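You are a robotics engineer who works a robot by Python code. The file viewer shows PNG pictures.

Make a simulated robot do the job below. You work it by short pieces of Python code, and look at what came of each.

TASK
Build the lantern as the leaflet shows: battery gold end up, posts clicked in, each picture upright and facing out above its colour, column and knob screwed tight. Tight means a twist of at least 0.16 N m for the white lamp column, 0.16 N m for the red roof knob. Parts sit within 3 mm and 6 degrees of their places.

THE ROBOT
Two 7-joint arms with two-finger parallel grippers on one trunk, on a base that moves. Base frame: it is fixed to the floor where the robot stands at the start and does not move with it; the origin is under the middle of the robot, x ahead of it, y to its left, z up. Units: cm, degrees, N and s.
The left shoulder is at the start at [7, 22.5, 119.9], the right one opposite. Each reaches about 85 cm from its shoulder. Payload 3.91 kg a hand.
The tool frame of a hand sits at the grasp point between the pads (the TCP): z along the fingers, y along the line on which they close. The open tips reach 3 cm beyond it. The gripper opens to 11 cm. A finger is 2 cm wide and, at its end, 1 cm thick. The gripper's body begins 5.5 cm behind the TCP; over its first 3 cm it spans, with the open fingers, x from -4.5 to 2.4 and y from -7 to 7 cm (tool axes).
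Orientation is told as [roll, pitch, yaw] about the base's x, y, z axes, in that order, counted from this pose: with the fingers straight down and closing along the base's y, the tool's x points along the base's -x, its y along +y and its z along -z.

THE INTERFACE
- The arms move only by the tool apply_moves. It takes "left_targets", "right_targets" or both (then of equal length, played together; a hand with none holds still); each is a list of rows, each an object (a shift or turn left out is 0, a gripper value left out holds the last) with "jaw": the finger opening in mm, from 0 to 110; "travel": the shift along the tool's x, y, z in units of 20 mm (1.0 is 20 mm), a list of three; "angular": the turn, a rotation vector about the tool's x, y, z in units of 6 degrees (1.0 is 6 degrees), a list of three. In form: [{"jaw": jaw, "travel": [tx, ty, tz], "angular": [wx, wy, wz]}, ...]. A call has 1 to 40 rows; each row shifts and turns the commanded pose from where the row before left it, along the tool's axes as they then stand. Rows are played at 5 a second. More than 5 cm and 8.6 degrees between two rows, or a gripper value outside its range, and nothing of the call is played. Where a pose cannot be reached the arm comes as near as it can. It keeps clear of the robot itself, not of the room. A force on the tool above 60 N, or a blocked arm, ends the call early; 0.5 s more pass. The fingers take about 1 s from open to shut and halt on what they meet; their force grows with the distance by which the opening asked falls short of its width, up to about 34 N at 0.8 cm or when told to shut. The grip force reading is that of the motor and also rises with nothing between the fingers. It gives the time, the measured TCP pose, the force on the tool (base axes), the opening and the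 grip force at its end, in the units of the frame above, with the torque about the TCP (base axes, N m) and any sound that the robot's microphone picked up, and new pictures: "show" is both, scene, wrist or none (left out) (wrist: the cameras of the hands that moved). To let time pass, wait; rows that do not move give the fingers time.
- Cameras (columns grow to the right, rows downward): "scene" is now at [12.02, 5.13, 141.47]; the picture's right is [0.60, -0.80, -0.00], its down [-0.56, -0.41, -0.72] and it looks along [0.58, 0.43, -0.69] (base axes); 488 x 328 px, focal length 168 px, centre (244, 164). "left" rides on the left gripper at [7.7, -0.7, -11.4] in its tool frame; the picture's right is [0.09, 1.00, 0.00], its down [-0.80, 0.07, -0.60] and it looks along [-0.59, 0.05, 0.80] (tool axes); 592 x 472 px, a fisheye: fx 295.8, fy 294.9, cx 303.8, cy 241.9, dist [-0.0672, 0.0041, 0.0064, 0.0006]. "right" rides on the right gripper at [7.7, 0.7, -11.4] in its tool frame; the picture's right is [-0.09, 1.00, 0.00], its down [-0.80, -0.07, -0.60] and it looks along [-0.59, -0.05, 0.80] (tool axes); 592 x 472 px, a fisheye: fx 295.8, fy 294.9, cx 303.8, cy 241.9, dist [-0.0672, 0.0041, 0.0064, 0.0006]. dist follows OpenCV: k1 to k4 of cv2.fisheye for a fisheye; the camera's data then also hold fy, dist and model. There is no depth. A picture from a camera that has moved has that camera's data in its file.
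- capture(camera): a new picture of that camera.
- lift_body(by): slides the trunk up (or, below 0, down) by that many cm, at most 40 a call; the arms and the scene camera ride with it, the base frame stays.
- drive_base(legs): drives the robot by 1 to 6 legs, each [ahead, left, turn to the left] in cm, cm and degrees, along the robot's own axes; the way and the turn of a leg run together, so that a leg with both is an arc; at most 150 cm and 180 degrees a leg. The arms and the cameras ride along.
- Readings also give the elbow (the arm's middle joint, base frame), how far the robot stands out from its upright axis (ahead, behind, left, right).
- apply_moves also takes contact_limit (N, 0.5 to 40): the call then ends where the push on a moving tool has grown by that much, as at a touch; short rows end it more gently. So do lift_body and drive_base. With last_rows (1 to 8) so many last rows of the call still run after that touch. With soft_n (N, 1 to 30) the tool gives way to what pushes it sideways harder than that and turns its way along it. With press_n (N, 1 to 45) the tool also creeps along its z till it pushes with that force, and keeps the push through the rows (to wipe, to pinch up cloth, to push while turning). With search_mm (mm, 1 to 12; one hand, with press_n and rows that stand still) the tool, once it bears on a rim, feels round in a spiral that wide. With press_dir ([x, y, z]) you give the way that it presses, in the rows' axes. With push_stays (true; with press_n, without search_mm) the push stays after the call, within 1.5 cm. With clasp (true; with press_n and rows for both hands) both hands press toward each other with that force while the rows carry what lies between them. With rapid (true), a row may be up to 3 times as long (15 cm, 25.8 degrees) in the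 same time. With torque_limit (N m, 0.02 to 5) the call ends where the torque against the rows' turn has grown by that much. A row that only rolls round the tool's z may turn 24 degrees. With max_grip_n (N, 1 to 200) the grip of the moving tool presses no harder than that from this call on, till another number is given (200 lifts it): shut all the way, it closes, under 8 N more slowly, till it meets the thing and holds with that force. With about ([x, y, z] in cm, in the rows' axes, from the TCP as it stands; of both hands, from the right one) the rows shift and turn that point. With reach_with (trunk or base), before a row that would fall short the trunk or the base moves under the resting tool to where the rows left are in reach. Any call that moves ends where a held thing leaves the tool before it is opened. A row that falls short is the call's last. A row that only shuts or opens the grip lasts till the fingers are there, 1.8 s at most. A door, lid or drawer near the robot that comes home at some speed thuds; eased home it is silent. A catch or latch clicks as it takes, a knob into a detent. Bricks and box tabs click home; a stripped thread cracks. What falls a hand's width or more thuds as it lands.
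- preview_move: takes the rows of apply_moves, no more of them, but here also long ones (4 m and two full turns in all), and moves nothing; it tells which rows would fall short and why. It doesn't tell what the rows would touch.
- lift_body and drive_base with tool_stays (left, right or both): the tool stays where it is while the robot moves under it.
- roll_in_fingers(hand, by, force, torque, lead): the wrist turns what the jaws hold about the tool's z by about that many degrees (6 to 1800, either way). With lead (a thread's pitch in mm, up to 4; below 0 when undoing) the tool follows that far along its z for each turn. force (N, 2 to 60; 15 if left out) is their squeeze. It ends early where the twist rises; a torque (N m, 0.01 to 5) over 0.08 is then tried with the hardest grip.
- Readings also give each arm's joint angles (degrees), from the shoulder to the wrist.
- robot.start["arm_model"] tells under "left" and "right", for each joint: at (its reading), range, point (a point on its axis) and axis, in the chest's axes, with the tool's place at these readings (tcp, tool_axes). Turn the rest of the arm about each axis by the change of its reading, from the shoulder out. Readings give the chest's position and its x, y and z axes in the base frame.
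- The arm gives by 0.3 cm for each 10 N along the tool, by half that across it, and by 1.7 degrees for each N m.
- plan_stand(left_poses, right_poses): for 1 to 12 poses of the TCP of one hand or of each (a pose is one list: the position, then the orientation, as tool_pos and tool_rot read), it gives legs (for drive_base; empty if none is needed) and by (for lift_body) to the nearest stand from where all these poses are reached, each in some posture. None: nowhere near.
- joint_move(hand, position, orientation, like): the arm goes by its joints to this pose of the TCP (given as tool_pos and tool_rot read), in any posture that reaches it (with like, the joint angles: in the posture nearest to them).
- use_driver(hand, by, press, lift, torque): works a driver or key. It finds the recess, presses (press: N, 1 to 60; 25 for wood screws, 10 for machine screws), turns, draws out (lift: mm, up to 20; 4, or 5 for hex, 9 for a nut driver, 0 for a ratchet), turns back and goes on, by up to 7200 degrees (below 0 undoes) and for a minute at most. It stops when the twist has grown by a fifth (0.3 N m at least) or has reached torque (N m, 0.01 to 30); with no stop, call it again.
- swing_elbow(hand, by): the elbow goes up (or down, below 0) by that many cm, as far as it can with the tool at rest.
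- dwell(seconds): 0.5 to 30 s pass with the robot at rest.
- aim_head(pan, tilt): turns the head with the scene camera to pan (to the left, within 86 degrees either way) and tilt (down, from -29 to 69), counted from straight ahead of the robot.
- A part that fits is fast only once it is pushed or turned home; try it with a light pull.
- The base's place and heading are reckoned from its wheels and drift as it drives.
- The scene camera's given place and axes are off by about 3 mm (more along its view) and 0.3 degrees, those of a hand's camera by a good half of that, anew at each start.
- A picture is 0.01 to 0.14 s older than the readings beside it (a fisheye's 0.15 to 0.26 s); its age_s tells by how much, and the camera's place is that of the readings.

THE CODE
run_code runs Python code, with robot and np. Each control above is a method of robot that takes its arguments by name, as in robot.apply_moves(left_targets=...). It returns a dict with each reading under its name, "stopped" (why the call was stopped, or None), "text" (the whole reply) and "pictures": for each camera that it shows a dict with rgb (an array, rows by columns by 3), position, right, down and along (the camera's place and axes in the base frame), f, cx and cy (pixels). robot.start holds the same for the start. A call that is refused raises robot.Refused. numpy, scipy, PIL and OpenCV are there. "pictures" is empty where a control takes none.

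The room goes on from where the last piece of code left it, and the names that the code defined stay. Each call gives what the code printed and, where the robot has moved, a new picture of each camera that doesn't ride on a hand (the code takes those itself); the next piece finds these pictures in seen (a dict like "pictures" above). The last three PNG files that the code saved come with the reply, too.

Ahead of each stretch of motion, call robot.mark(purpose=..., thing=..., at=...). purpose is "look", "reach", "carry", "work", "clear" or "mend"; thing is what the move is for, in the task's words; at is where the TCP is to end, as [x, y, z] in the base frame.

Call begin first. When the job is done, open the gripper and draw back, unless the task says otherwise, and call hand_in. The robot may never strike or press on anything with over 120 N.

Request:
begin()

```text
The code runs in /workdir/runs/start0.
clock: 0.0
left_tool_pos: [33.54, 38.7, 112.51]
left_tool_rot: [-0.1, 0.2, 0.1]
left_wrist_force: [-0.5, -0.4, 0.2]
left_moment: [0.02, 0.01, -0.01]
left_finger_gap: 10.97
left_gripper_force: 0.0
left_joint angles: [14.1, 131.8, 0.9, 123.1, -78.9, 42.8, 122.5]
left_elbow: [4.08, 44.93, 139.71]
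right_tool_pos: [30.63, 0.45, 105.83]
right_tool_rot: [-0.2, 0.1, -0.1]
right_wrist_force: [0.1, 0.3, 0.3]
right_moment: [0.01, 0.01, 0.01]
right_finger_gap: 11.01
right_gripper_force: 0.0
right_joint angles: [117.2, 15.7, -87.6, 122.2, -83.7, 27.2, -161.4]
right_elbow: [33.02, -28.74, 133.52]
trunk travel left (down, up): [-69.4, 24.6]
robot x, y, heading: [-0.16, -0.02, 0.0]
stands out: [40.9, 26.5, 53.0, 34.6]
chest position: [0.45, 0.22, 120.02]
chest axes: [[1.0, 0.0, -0.0028], [0.0, 1.0, -0.0015], [0.0028, 0.0015, 1.0]]
head pan, tilt: [36.6, 43.7]
at 0 s; pictures: scene
```

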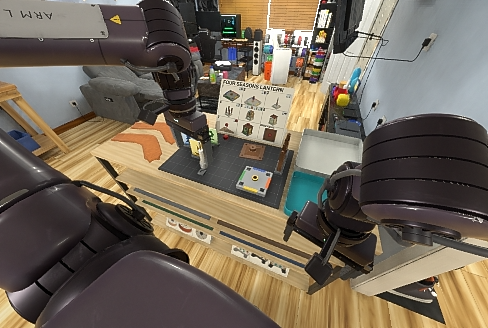

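```python
from PIL import Image
import cv2, json
print(robot.start.keys())
print(robot.start['arm_model'])
P={}
for c in ['scene','left','right']:
    r=robot.capture(camera=c)
    p=r['pictures'][c]; P[c]=p
    print(c,{k:v for k,v in p.items() if k!='rgb'})
    im=Image.fromarray(p['rgb']); im=im.resize((im.width*(3 if c=='scene' else 2),im.height*(3 if c=='scene' else 2)),Image.LANCZOS); im.save(c+'.png')
print(r['text'])
```

```text
dict_keys(['stopped', 'text', 'clock', 'left_tool_pos', 'left_tool_rot', 'left_wrist_force', 'left_moment', 'left_finger_gap', 'left_gripper_force', 'left_joint angles', 'left_elbow', 'right_tool_pos', 'right_tool_rot', 'right_wrist_force', 'right_moment', 'right_finger_gap', 'right_gripper_force', 'right_joint angles', 'right_elbow', 'trunk travel left (down, up)', 'robot x, y, heading', 'stands out', 'chest position', 'chest axes', 'head pan, tilt', 'pictures', 'arm_model'])
{'left': {'at': [14.08, 131.77, 0.89, 123.14, -78.88, 42.8, 122.49], 'range': [[-66.0, 170.0], [-23.0, 147.0], [-147.0, 147.0], [2.0, 144.0], [-84.0, 84.0], [-115.0, 115.0], [-172.0, 172.0]], 'point': [[6.66, 15.31, 0.06], [6.66, 22.31, 0.07], [5.18, 29.02, 5.89], [3.67, 44.64, 19.99], [30.07, 34.01, 17.42], [32.83, 38.32, 11.93], [32.86, 38.33, 6.43]], 'axis': [[0.0, -1.0, -0.0015], [0.9693, -0.0004, 0.246], [0.1639, -0.7448, -0.6469], [0.1985, 0.6672, -0.7179], [-0.391, -0.6178, -0.6823], [-0.8436, 0.537, -0.0029], [-0.0045, -0.0017, 1.0]], 'slides': [False, False, False, False, False, False, False], 'tcp': [32.92, 38.35, -7.07], 'tool_axes': [[-1.0, -0.0001, -0.0045], [-0.0001, 1.0, 0.0017], [0.0045, 0.0017, -1.0]]}, 'right': {'at': [117.24, 15.75, -87.58, 122.21, -83.67, 27.2, -161.44], 'range': [[-66.0, 170.0], [-23.0, 147.0], [-147.0, 147.0], [2.0, 144.0], [-84.0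, 84.0], [-115.0, 115.0], [-172.0, 172.0]], 'point': [[6.66, -15.69, 0.01], [6.66, -22.69, 0.0], [14.35, -25.13, 3.99], [32.74, -28.93, 13.6], [26.78, -1.05, 11.75], [30.06, 0.06, 5.1], [30.08, 0.07, -0.4]], 'axis': [[0.0, -1.0, -0.0015], [0.4602, 0.0014, -0.8878], [0.8545, -0.2721, 0.4425], [-0.4699, -0.042, 0.8817], [0.841, 0.2822, 0.4616], [-0.3184, 0.948, 0.0005], [0.0047, 0.0022, -1.0]], 'slides': [False, False, False, False, False, False, False], 'tcp': [30.15, 0.1, -13.9], 'tool_axes': [[-1.0, 0.0, -0.0047], [0.0, 1.0, 0.0022], [0.0047, 0.0022, -1.0]]}}
scene {'position': array([ 12.02,   5.13, 141.47]), 'right': array([ 5.957e-01, -8.032e-01, -4.000e-04]), 'down': array([-0.5572, -0.4128, -0.7205]), 'along': array([ 0.5785,  0.4295, -0.6934]), 'f': 167.8, 'cx': 244.0, 'cy': 164.0, 'age_s': 0.04}
left {'position': array([ 25.96,  38.08, 123.97]), 'right': array([-8.730e-02,  9.962e-01,  1.000e-04]), 'down': array([0.8018, 0.0703, 0.5936]), 'along': array([ 0.5913,  0.0519, -0.8049]), 'f': 295.8, 'cx': 303.8, 'cy': 241.9, 'fy': 294.9, 'dist': array([-0.0672,  0.0041,  0.0064,  0.0006]), 'model': 'fisheye', 'age_s': 0.216}
right {'position': array([ 23.05,   1.11, 117.28]), 'right': array([ 8.970e-02,  9.959e-01, -9.000e-04]), 'down': array([ 0.8015, -0.0716,  0.5937]), 'along': array([ 0.5912, -0.054 , -0.8047]), 'f': 295.8, 'cx': 303.8, 'cy': 241.9, 'fy': 294.9, 'dist': array([-0.0672,  0.0041,  0.0064,  0.0006]), 'model': 'fisheye', 'age_s': 0.23}
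taken
at 0 s; pictures: scene.png, left.png, right.png
```

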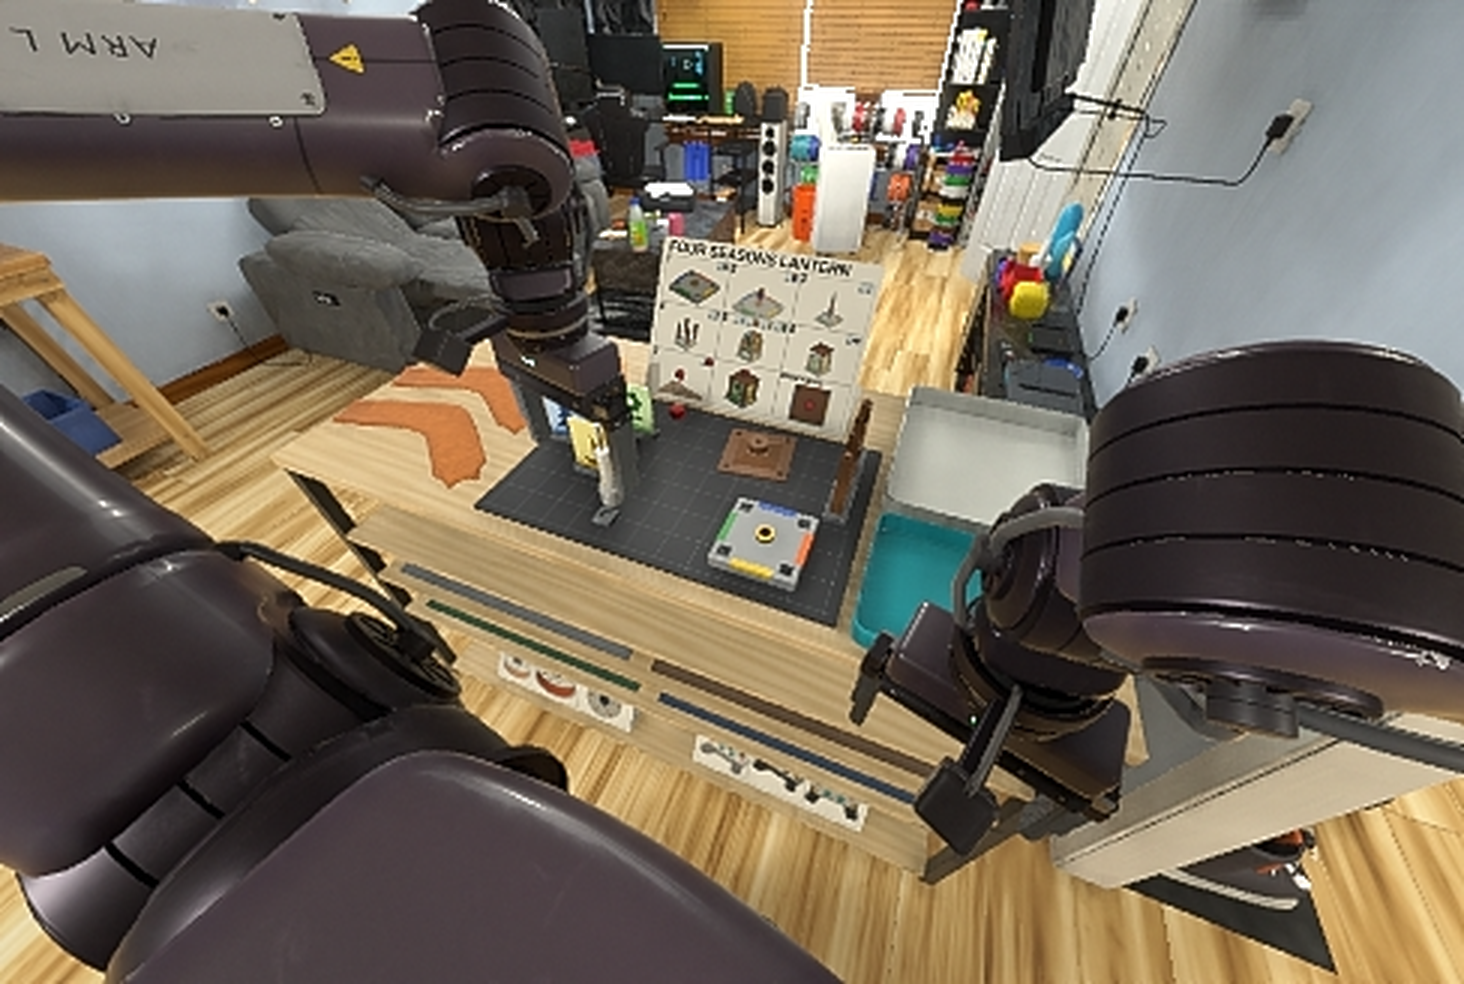

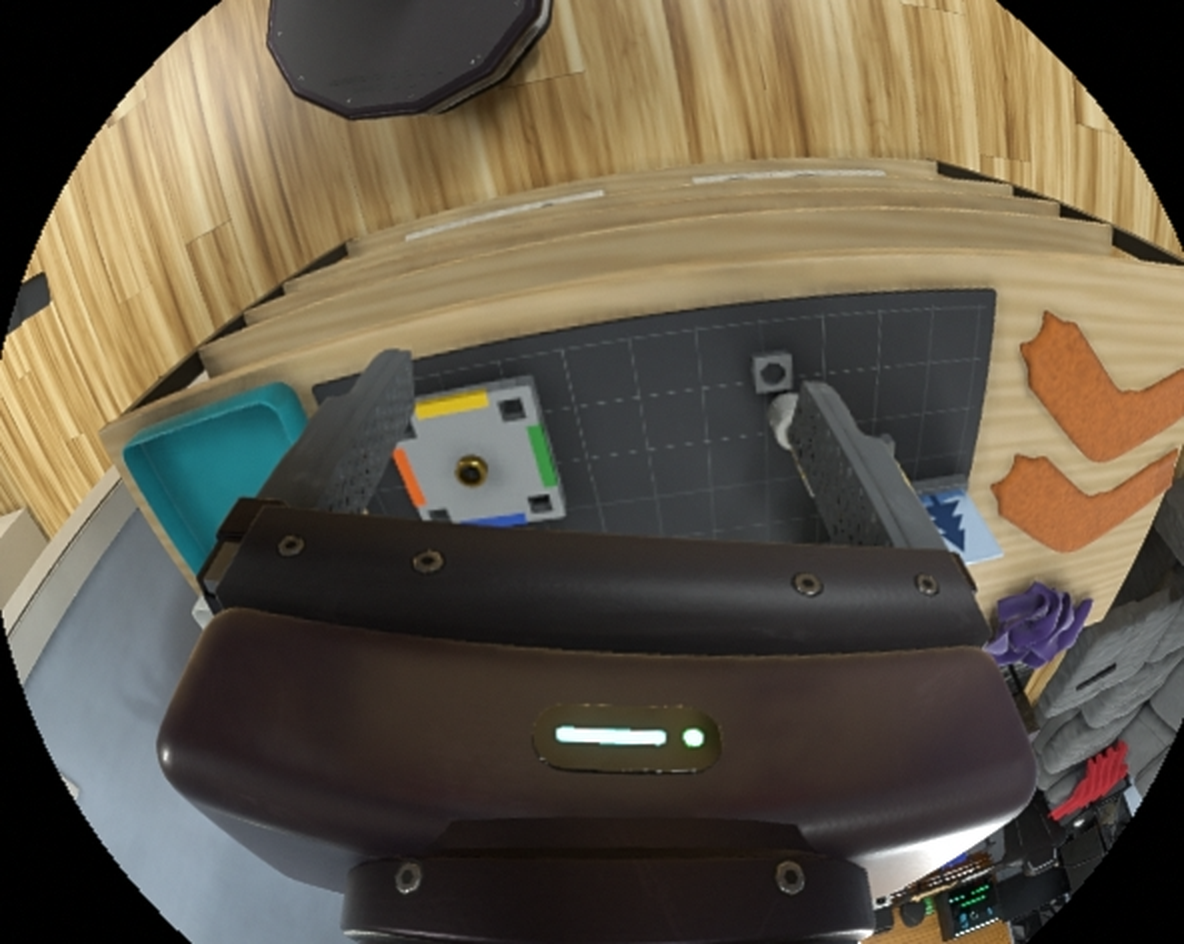

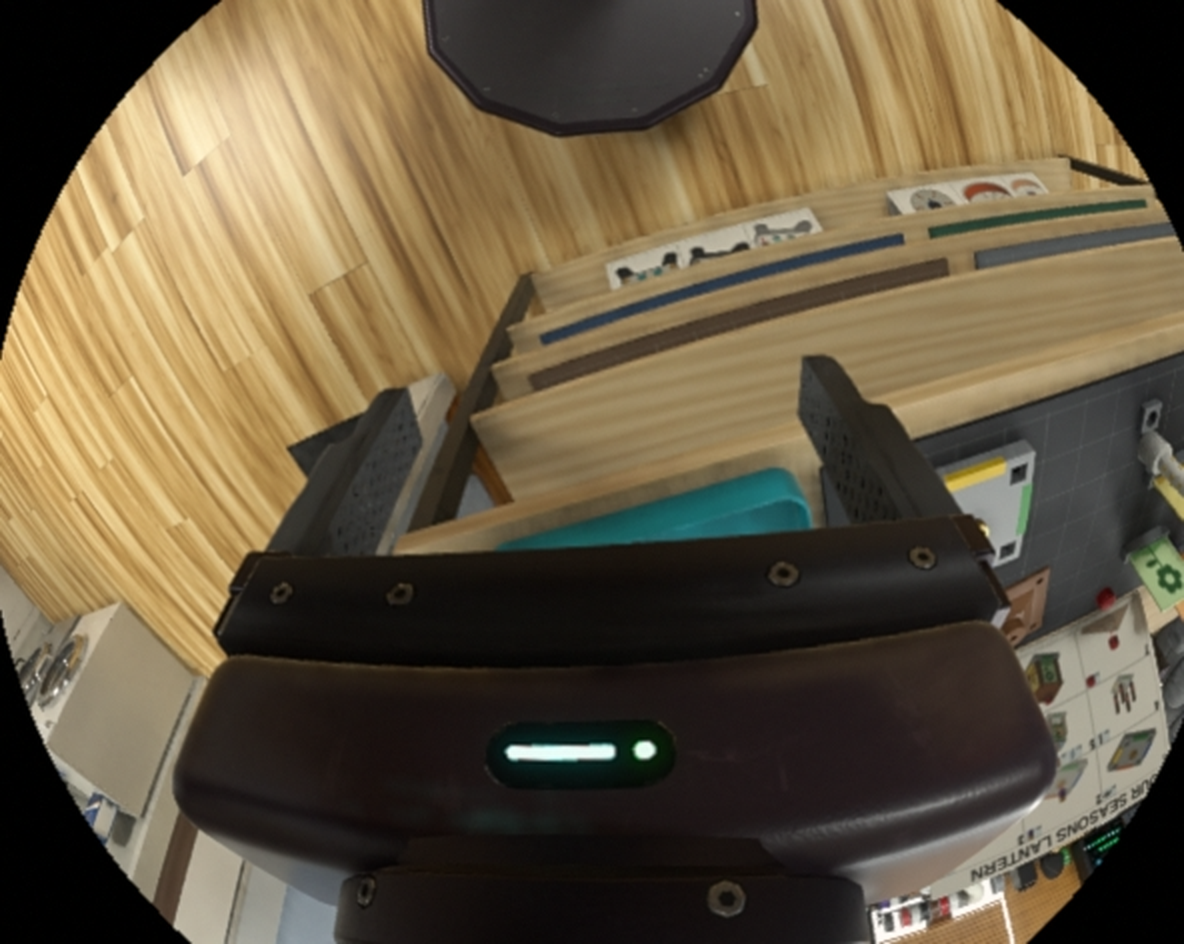

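```python
from scipy.spatial.transform import Rotation as Rot
from scipy.optimize import least_squares
from PIL import ImageDraw
def camR(p):
    R=np.array([p['right'],p['down'],p['along']],float).T
    U,S,Vt=np.linalg.svd(R); return U@Vt
def ray(p,u,v):
    fx=p['f']; fy=p.get('fy',fx)
    x=(u-p['cx'])/fx; y=(v-p['cy'])/fy
    if p.get('model')=='fisheye':
        k=p['dist']; td=np.hypot(x,y); t=td
        for i in range(20):
            t=t-(t*(1+k[0]*t**2+k[1]*t**4+k[2]*t**6+k[3]*t**8)-td)/(1+3*k[0]*t**2+5*k[1]*t**4+7*k[2]*t**6+9*k[3]*t**8)
        s=np.sin(t)/max(td,1e-9); d=np.array([x*s,y*s,np.cos(t)])
    else:
        d=np.array([x,y,1.]); d/=np.linalg.norm(d)
    return camR(p)@d
def proj(p,X):
    X=np.asarray(X,float); d=(X-p['position'])@camR(p)
    fx=p['f']; fy=p.get('fy',fx)
    if p.get('model')=='fisheye':
        k=p['dist']; r=np.hypot(d[...,0],d[...,1]); t=np.arctan2(r,d[...,2])
        td=t*(1+k[0]*t**2+k[1]*t**4+k[2]*t**6+k[3]*t**8); s=td/np.maximum(r,1e-9)
        return np.stack([p['cx']+fx*d[...,0]*s,p['cy']+fy*d[...,1]*s],-1)
    return np.stack([p['cx']+fx*d[...,0]/d[...,2],p['cy']+fy*d[...,1]/d[...,2]],-1)
def onz(p,u,v,z):
    d=ray(p,u,v); return p['position']+d*(z-p['position'][2])/d[2]
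def tri(obs):
    A=np.zeros((3,3));b=np.zeros(3);L=[]
    for p,u,v in obs:
        d=ray(p,u,v);M=np.eye(3)-np.outer(d,d);A+=M;b+=M@p['position'];L.append((M,p['position']))
    X=np.linalg.solve(A,b)
    return X,[round(float(np.linalg.norm(M@(X-o))),2) for M,o in L]
def crop(p,box,s,name,grid=10,interp=Image.BICUBIC):
    x0,y0,x1,y1=box
    im=Image.fromarray(p['rgb']).crop(box).resize(((x1-x0)*s,(y1-y0)*s),interp)
    d=ImageDraw.Draw(im)
    if grid:
        for x in range((x0//grid+1)*grid,x1,grid):
            X=(x-x0+0.5)*s; d.line([X,0,X,6],fill='yellow'); d.text((X-8,8),str(x),fill='yellow')
        for y in range((y0//grid+1)*grid,y1,grid):
            Y=(y-y0+0.5)*s; d.line([0,Y,6,Y],fill='yellow'); d.text((8,Y-5),str(y),fill='yellow')
    im.save(name); return im
def avgcap(c,n=6):
    ps=[robot.capture(camera=c)['pictures'][c] for i in range(n)]
    p=dict(ps[-1]); p['rgb']=np.mean([q['rgb'].astype(float) for q in ps],0).round().astype(np.uint8); return p
np.set_printoptions(precision=2,suppress=True,linewidth=150)
S0=avgcap('scene');L0=avgcap('left');R0=avgcap('right')
crop(S0,(150,70,320,220),8,'a.png')
crop(S0,(210,74,300,152),14,'b.png')
crop(R0,(430,180,592,472),4,'c.png').rotate(180).save('c.png')
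```

```text
at 0 s; pictures: a.png, b.png, c.png
```

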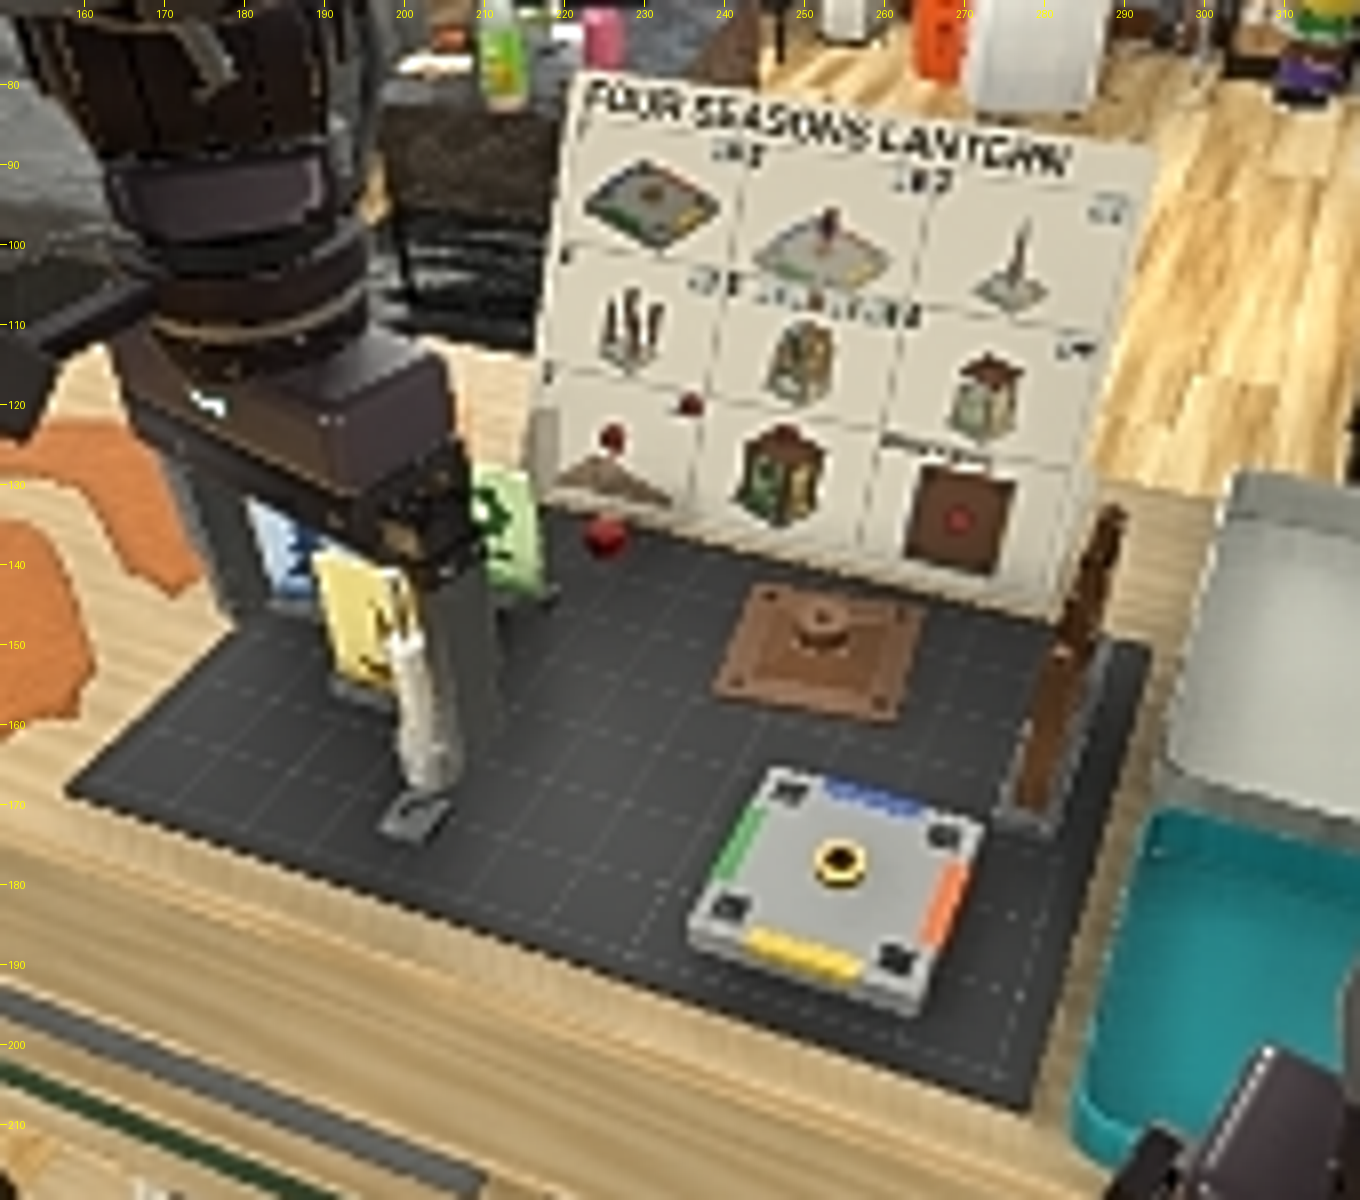

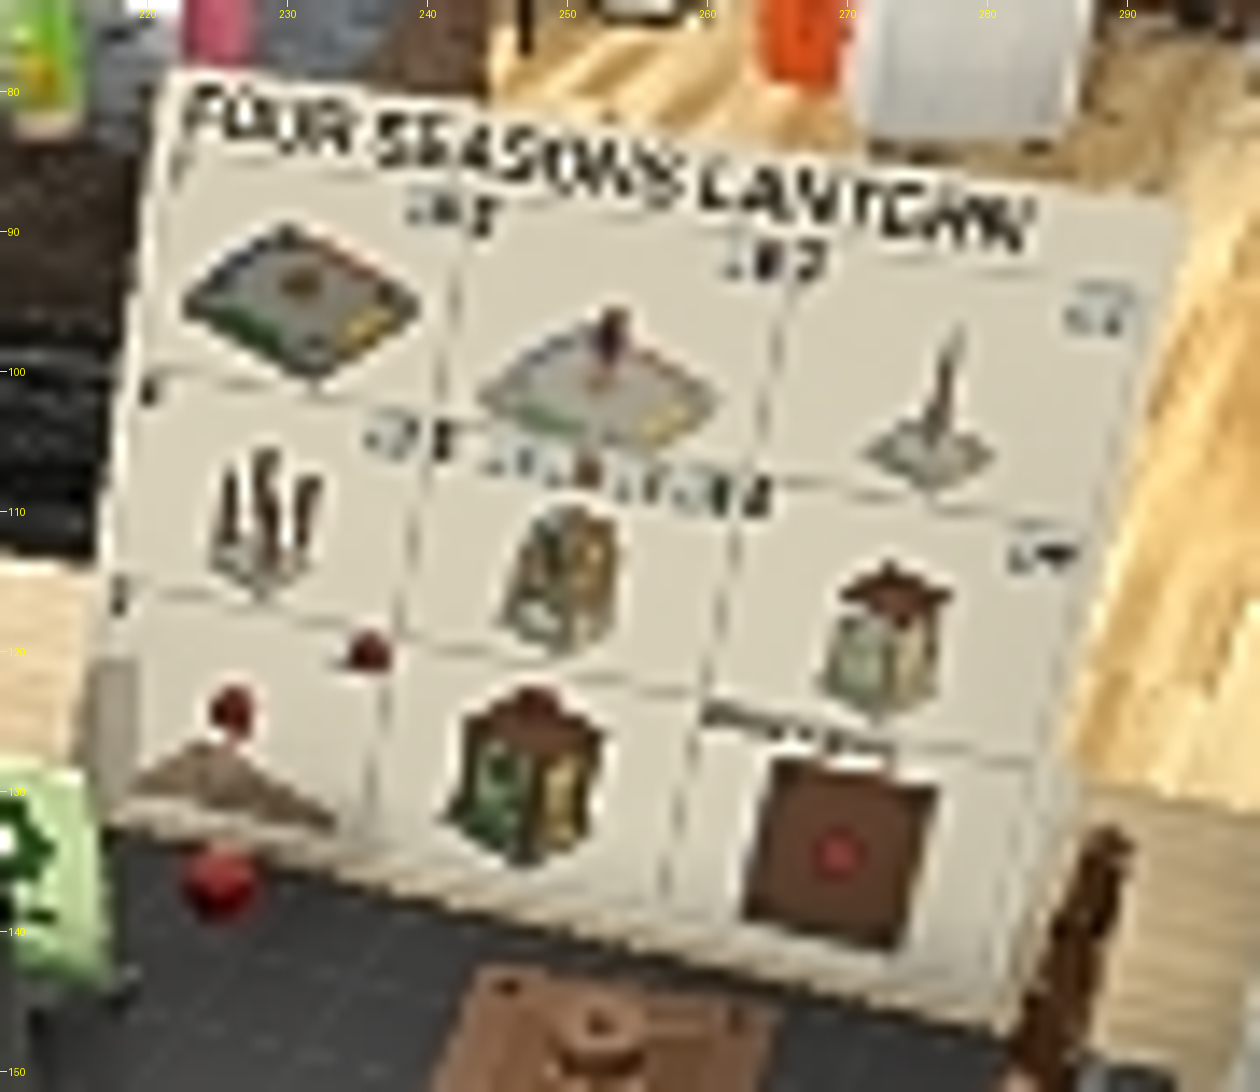

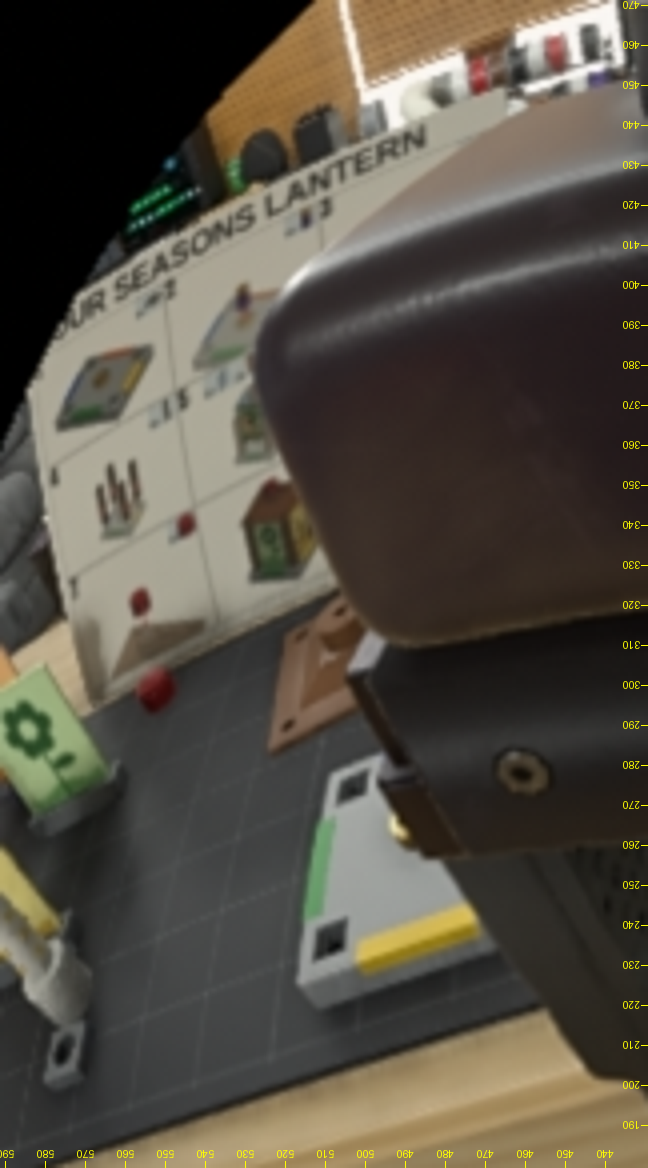

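```python
crop(L0,(185,175,295,270),11,'a.png')
crop(L0,(360,160,510,290),8,'b.png')
crop(S0,(228,158,280,200),22,'c.png',grid=5)
```

```text
at 0 s; pictures: a.png, b.png, c.png
```

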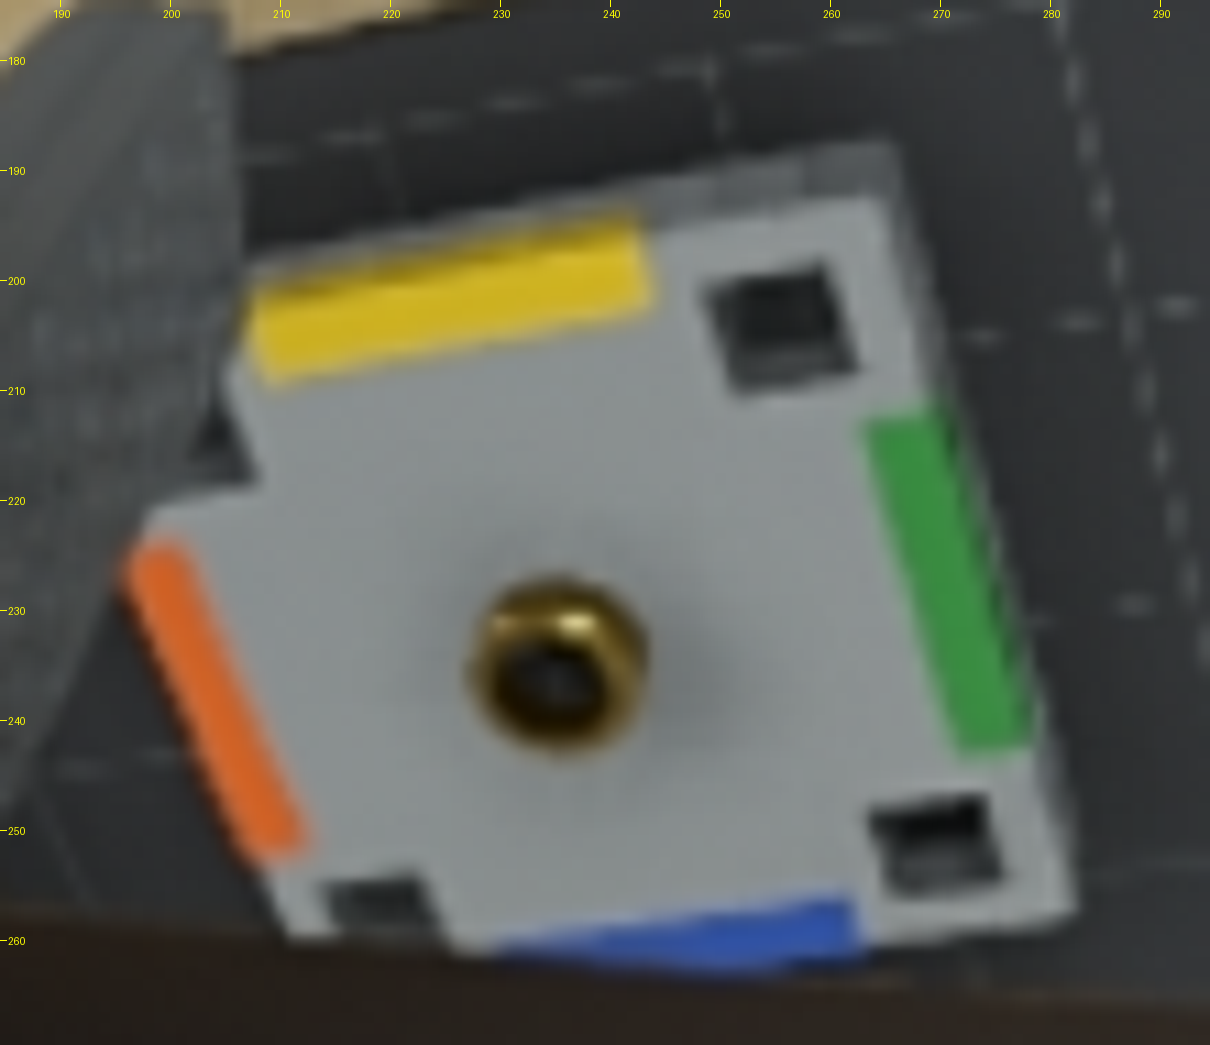

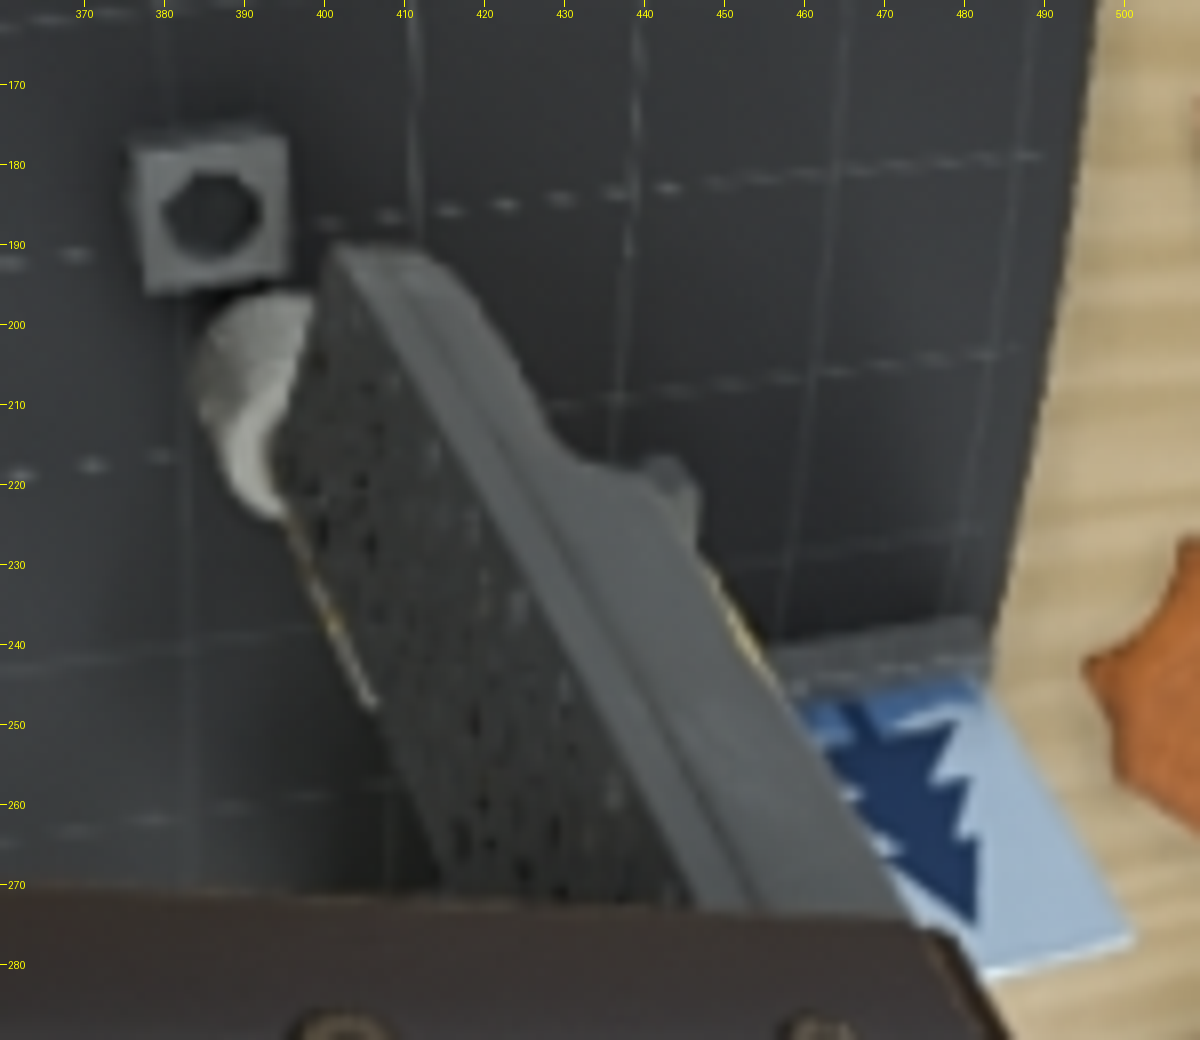

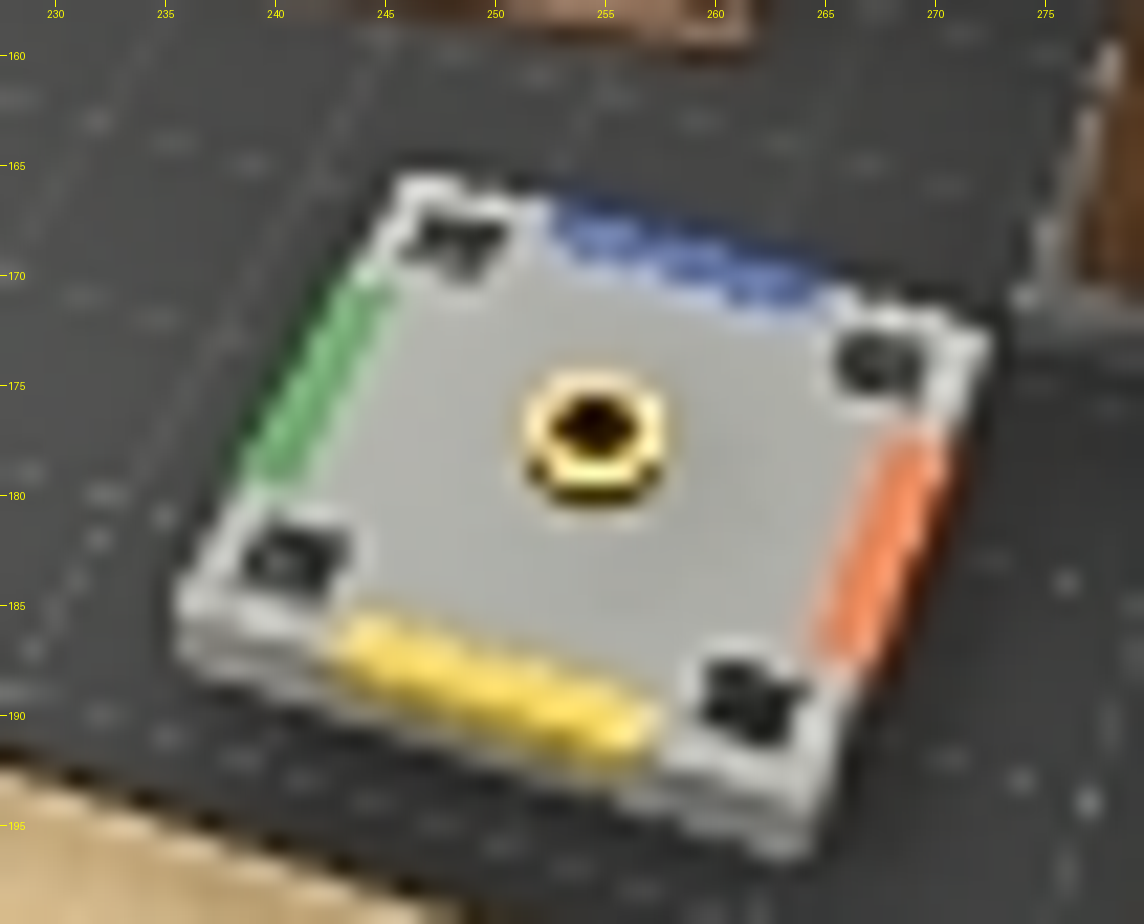

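```python
pts={'base YG top':[(L0,264.5,192.5),(S0,235.5,184.3),(R0,516.5,226)],
'base GB top':[(L0,282.5,257.5),(S0,246,165.3),(R0,508.5,278)],
'socket':[(L0,235.2,236.5),(S0,254.5,176.8)],
'holeYG':[(L0,255.3,204.6),(S0,240.9,182.8),(R0,508.8,236.5)],
'holeGB':[(L0,269.7,251.5),(S0,248.3,168.4),(R0,503.2,274.3)],
'holder':[(L0,386,186.3),(S0,201.3,170.7),(R0,575.7,208.5)],
'matcorner':[(L0,497.5,144.5),(S0,157.7,168.5)],
'knob':[(S0,225.2,136.5),(R0,552.3,298.5)],
}
for k,o in pts.items(): print(k,*tri(o))
def ortho(p,z,x0,x1,y0,y1,s,name=None,grid=5):
    # view from above: up = +x, left = +y
    H=int((x1-x0)*s);W=int((y1-y0)*s)
    xs=x1-(np.arange(H)+.5)/s; ys=y1-(np.arange(W)+.5)/s
    X=np.stack([np.repeat(xs[:,None],W,1),np.repeat(ys[None],H,0),np.full((H,W),z)],-1)
    uv=proj(p,X).astype(np.float32)
    im=Image.fromarray(cv2.remap(p['rgb'],uv[...,0],uv[...,1],cv2.INTER_CUBIC))
    d=ImageDraw.Draw(im)
    for x in np.arange(np.ceil(x0/grid)*grid,x1,grid):
        d.text((2,(x1-x)*s-5),'%g'%x,fill='yellow')
        for y in np.arange(np.ceil(y0/grid)*grid,y1,grid):
            a,b=(y1-y)*s,(x1-x)*s; d.line([a-2,b,a+2,b],fill='cyan');d.line([a,b-2,a,b+2],fill='cyan')
    for y in np.arange(np.ceil(y0/grid)*grid,y1,grid): d.text(((y1-y)*s-6,2),'%g'%y,fill='yellow')
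    if name: im.save(name)
    return im
```

```text
base YG top [46.05 34.28 85.71] [0.43, 0.77, 0.55]
base GB top [58.13 37.5  85.66] [0.43, 0.77, 0.54]
socket [52.56 29.87 88.08] [0.28, 0.28]
holeYG [47.99 32.94 85.89] [0.34, 0.68, 0.48]
holeGB [56.83 35.33 85.84] [0.4, 0.78, 0.5]
holder [43.4  52.32 85.06] [0.41, 0.79, 0.47]
matcorner [31.84 68.56 86.98] [0.2, 0.2]
knob [74.97 66.25 81.58] [0.14, 0.14]
at 0 s; pictures: none, as the robot has not moved
```

```python
ortho(S0,84,25,95,-25,95,11,'a.png')
ortho(L0,84,25,75,-5,85,14,'b.png')
crop(S0,(275,120,385,230),10,'c.png')
```

```text
at 0 s; pictures: a.png, b.png, c.png
```

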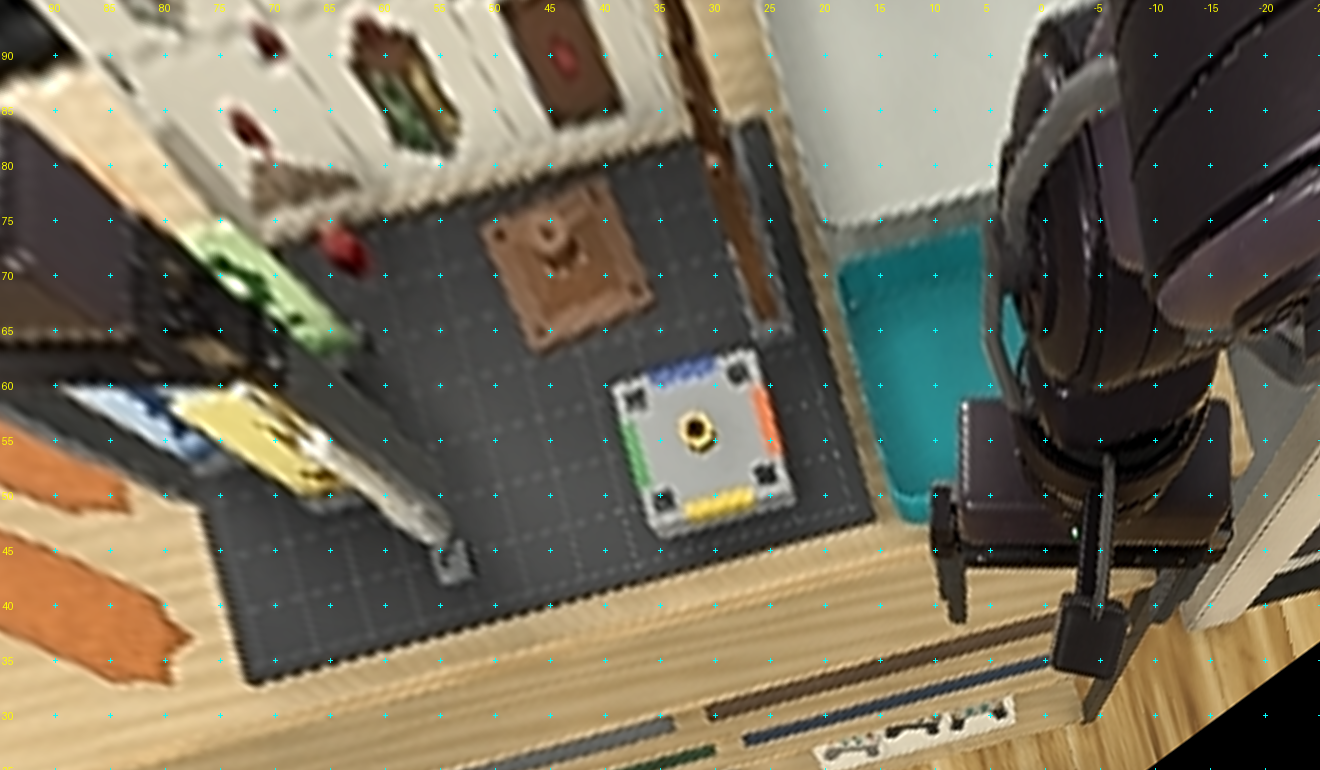

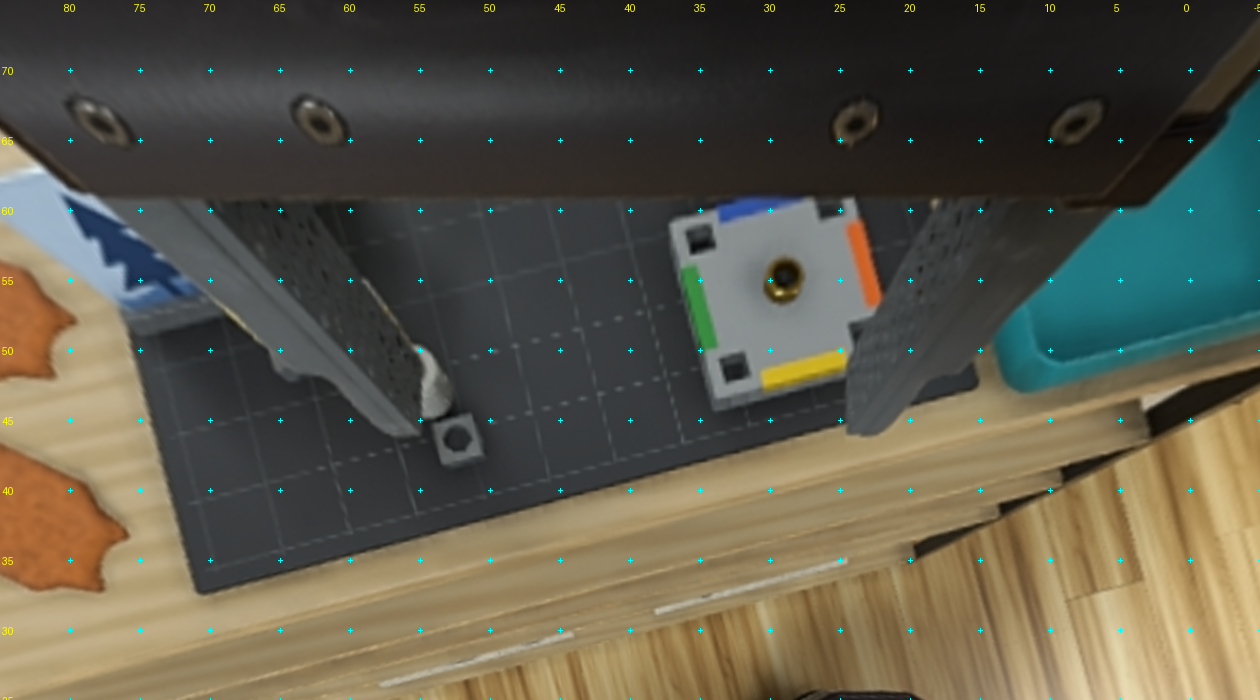

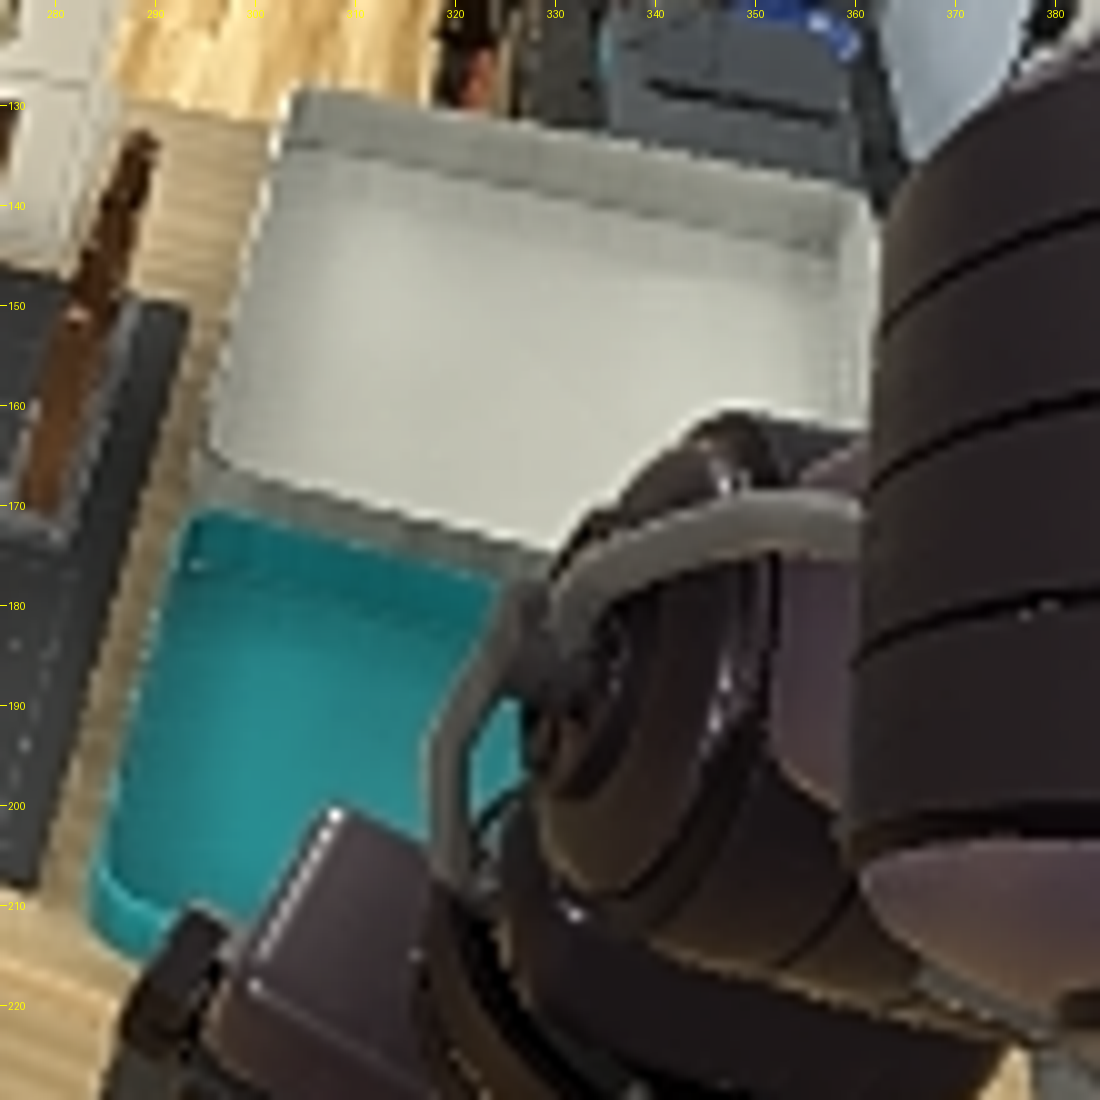

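```python
crop(L0,(40,100,220,230),6,'a.png')
crop(R0,(180,120,330,290),6,'b.png')
crop(S0,(80,140,340,310),5,'c.png')
```

```text
at 0 s; pictures: a.png, b.png, c.png
```

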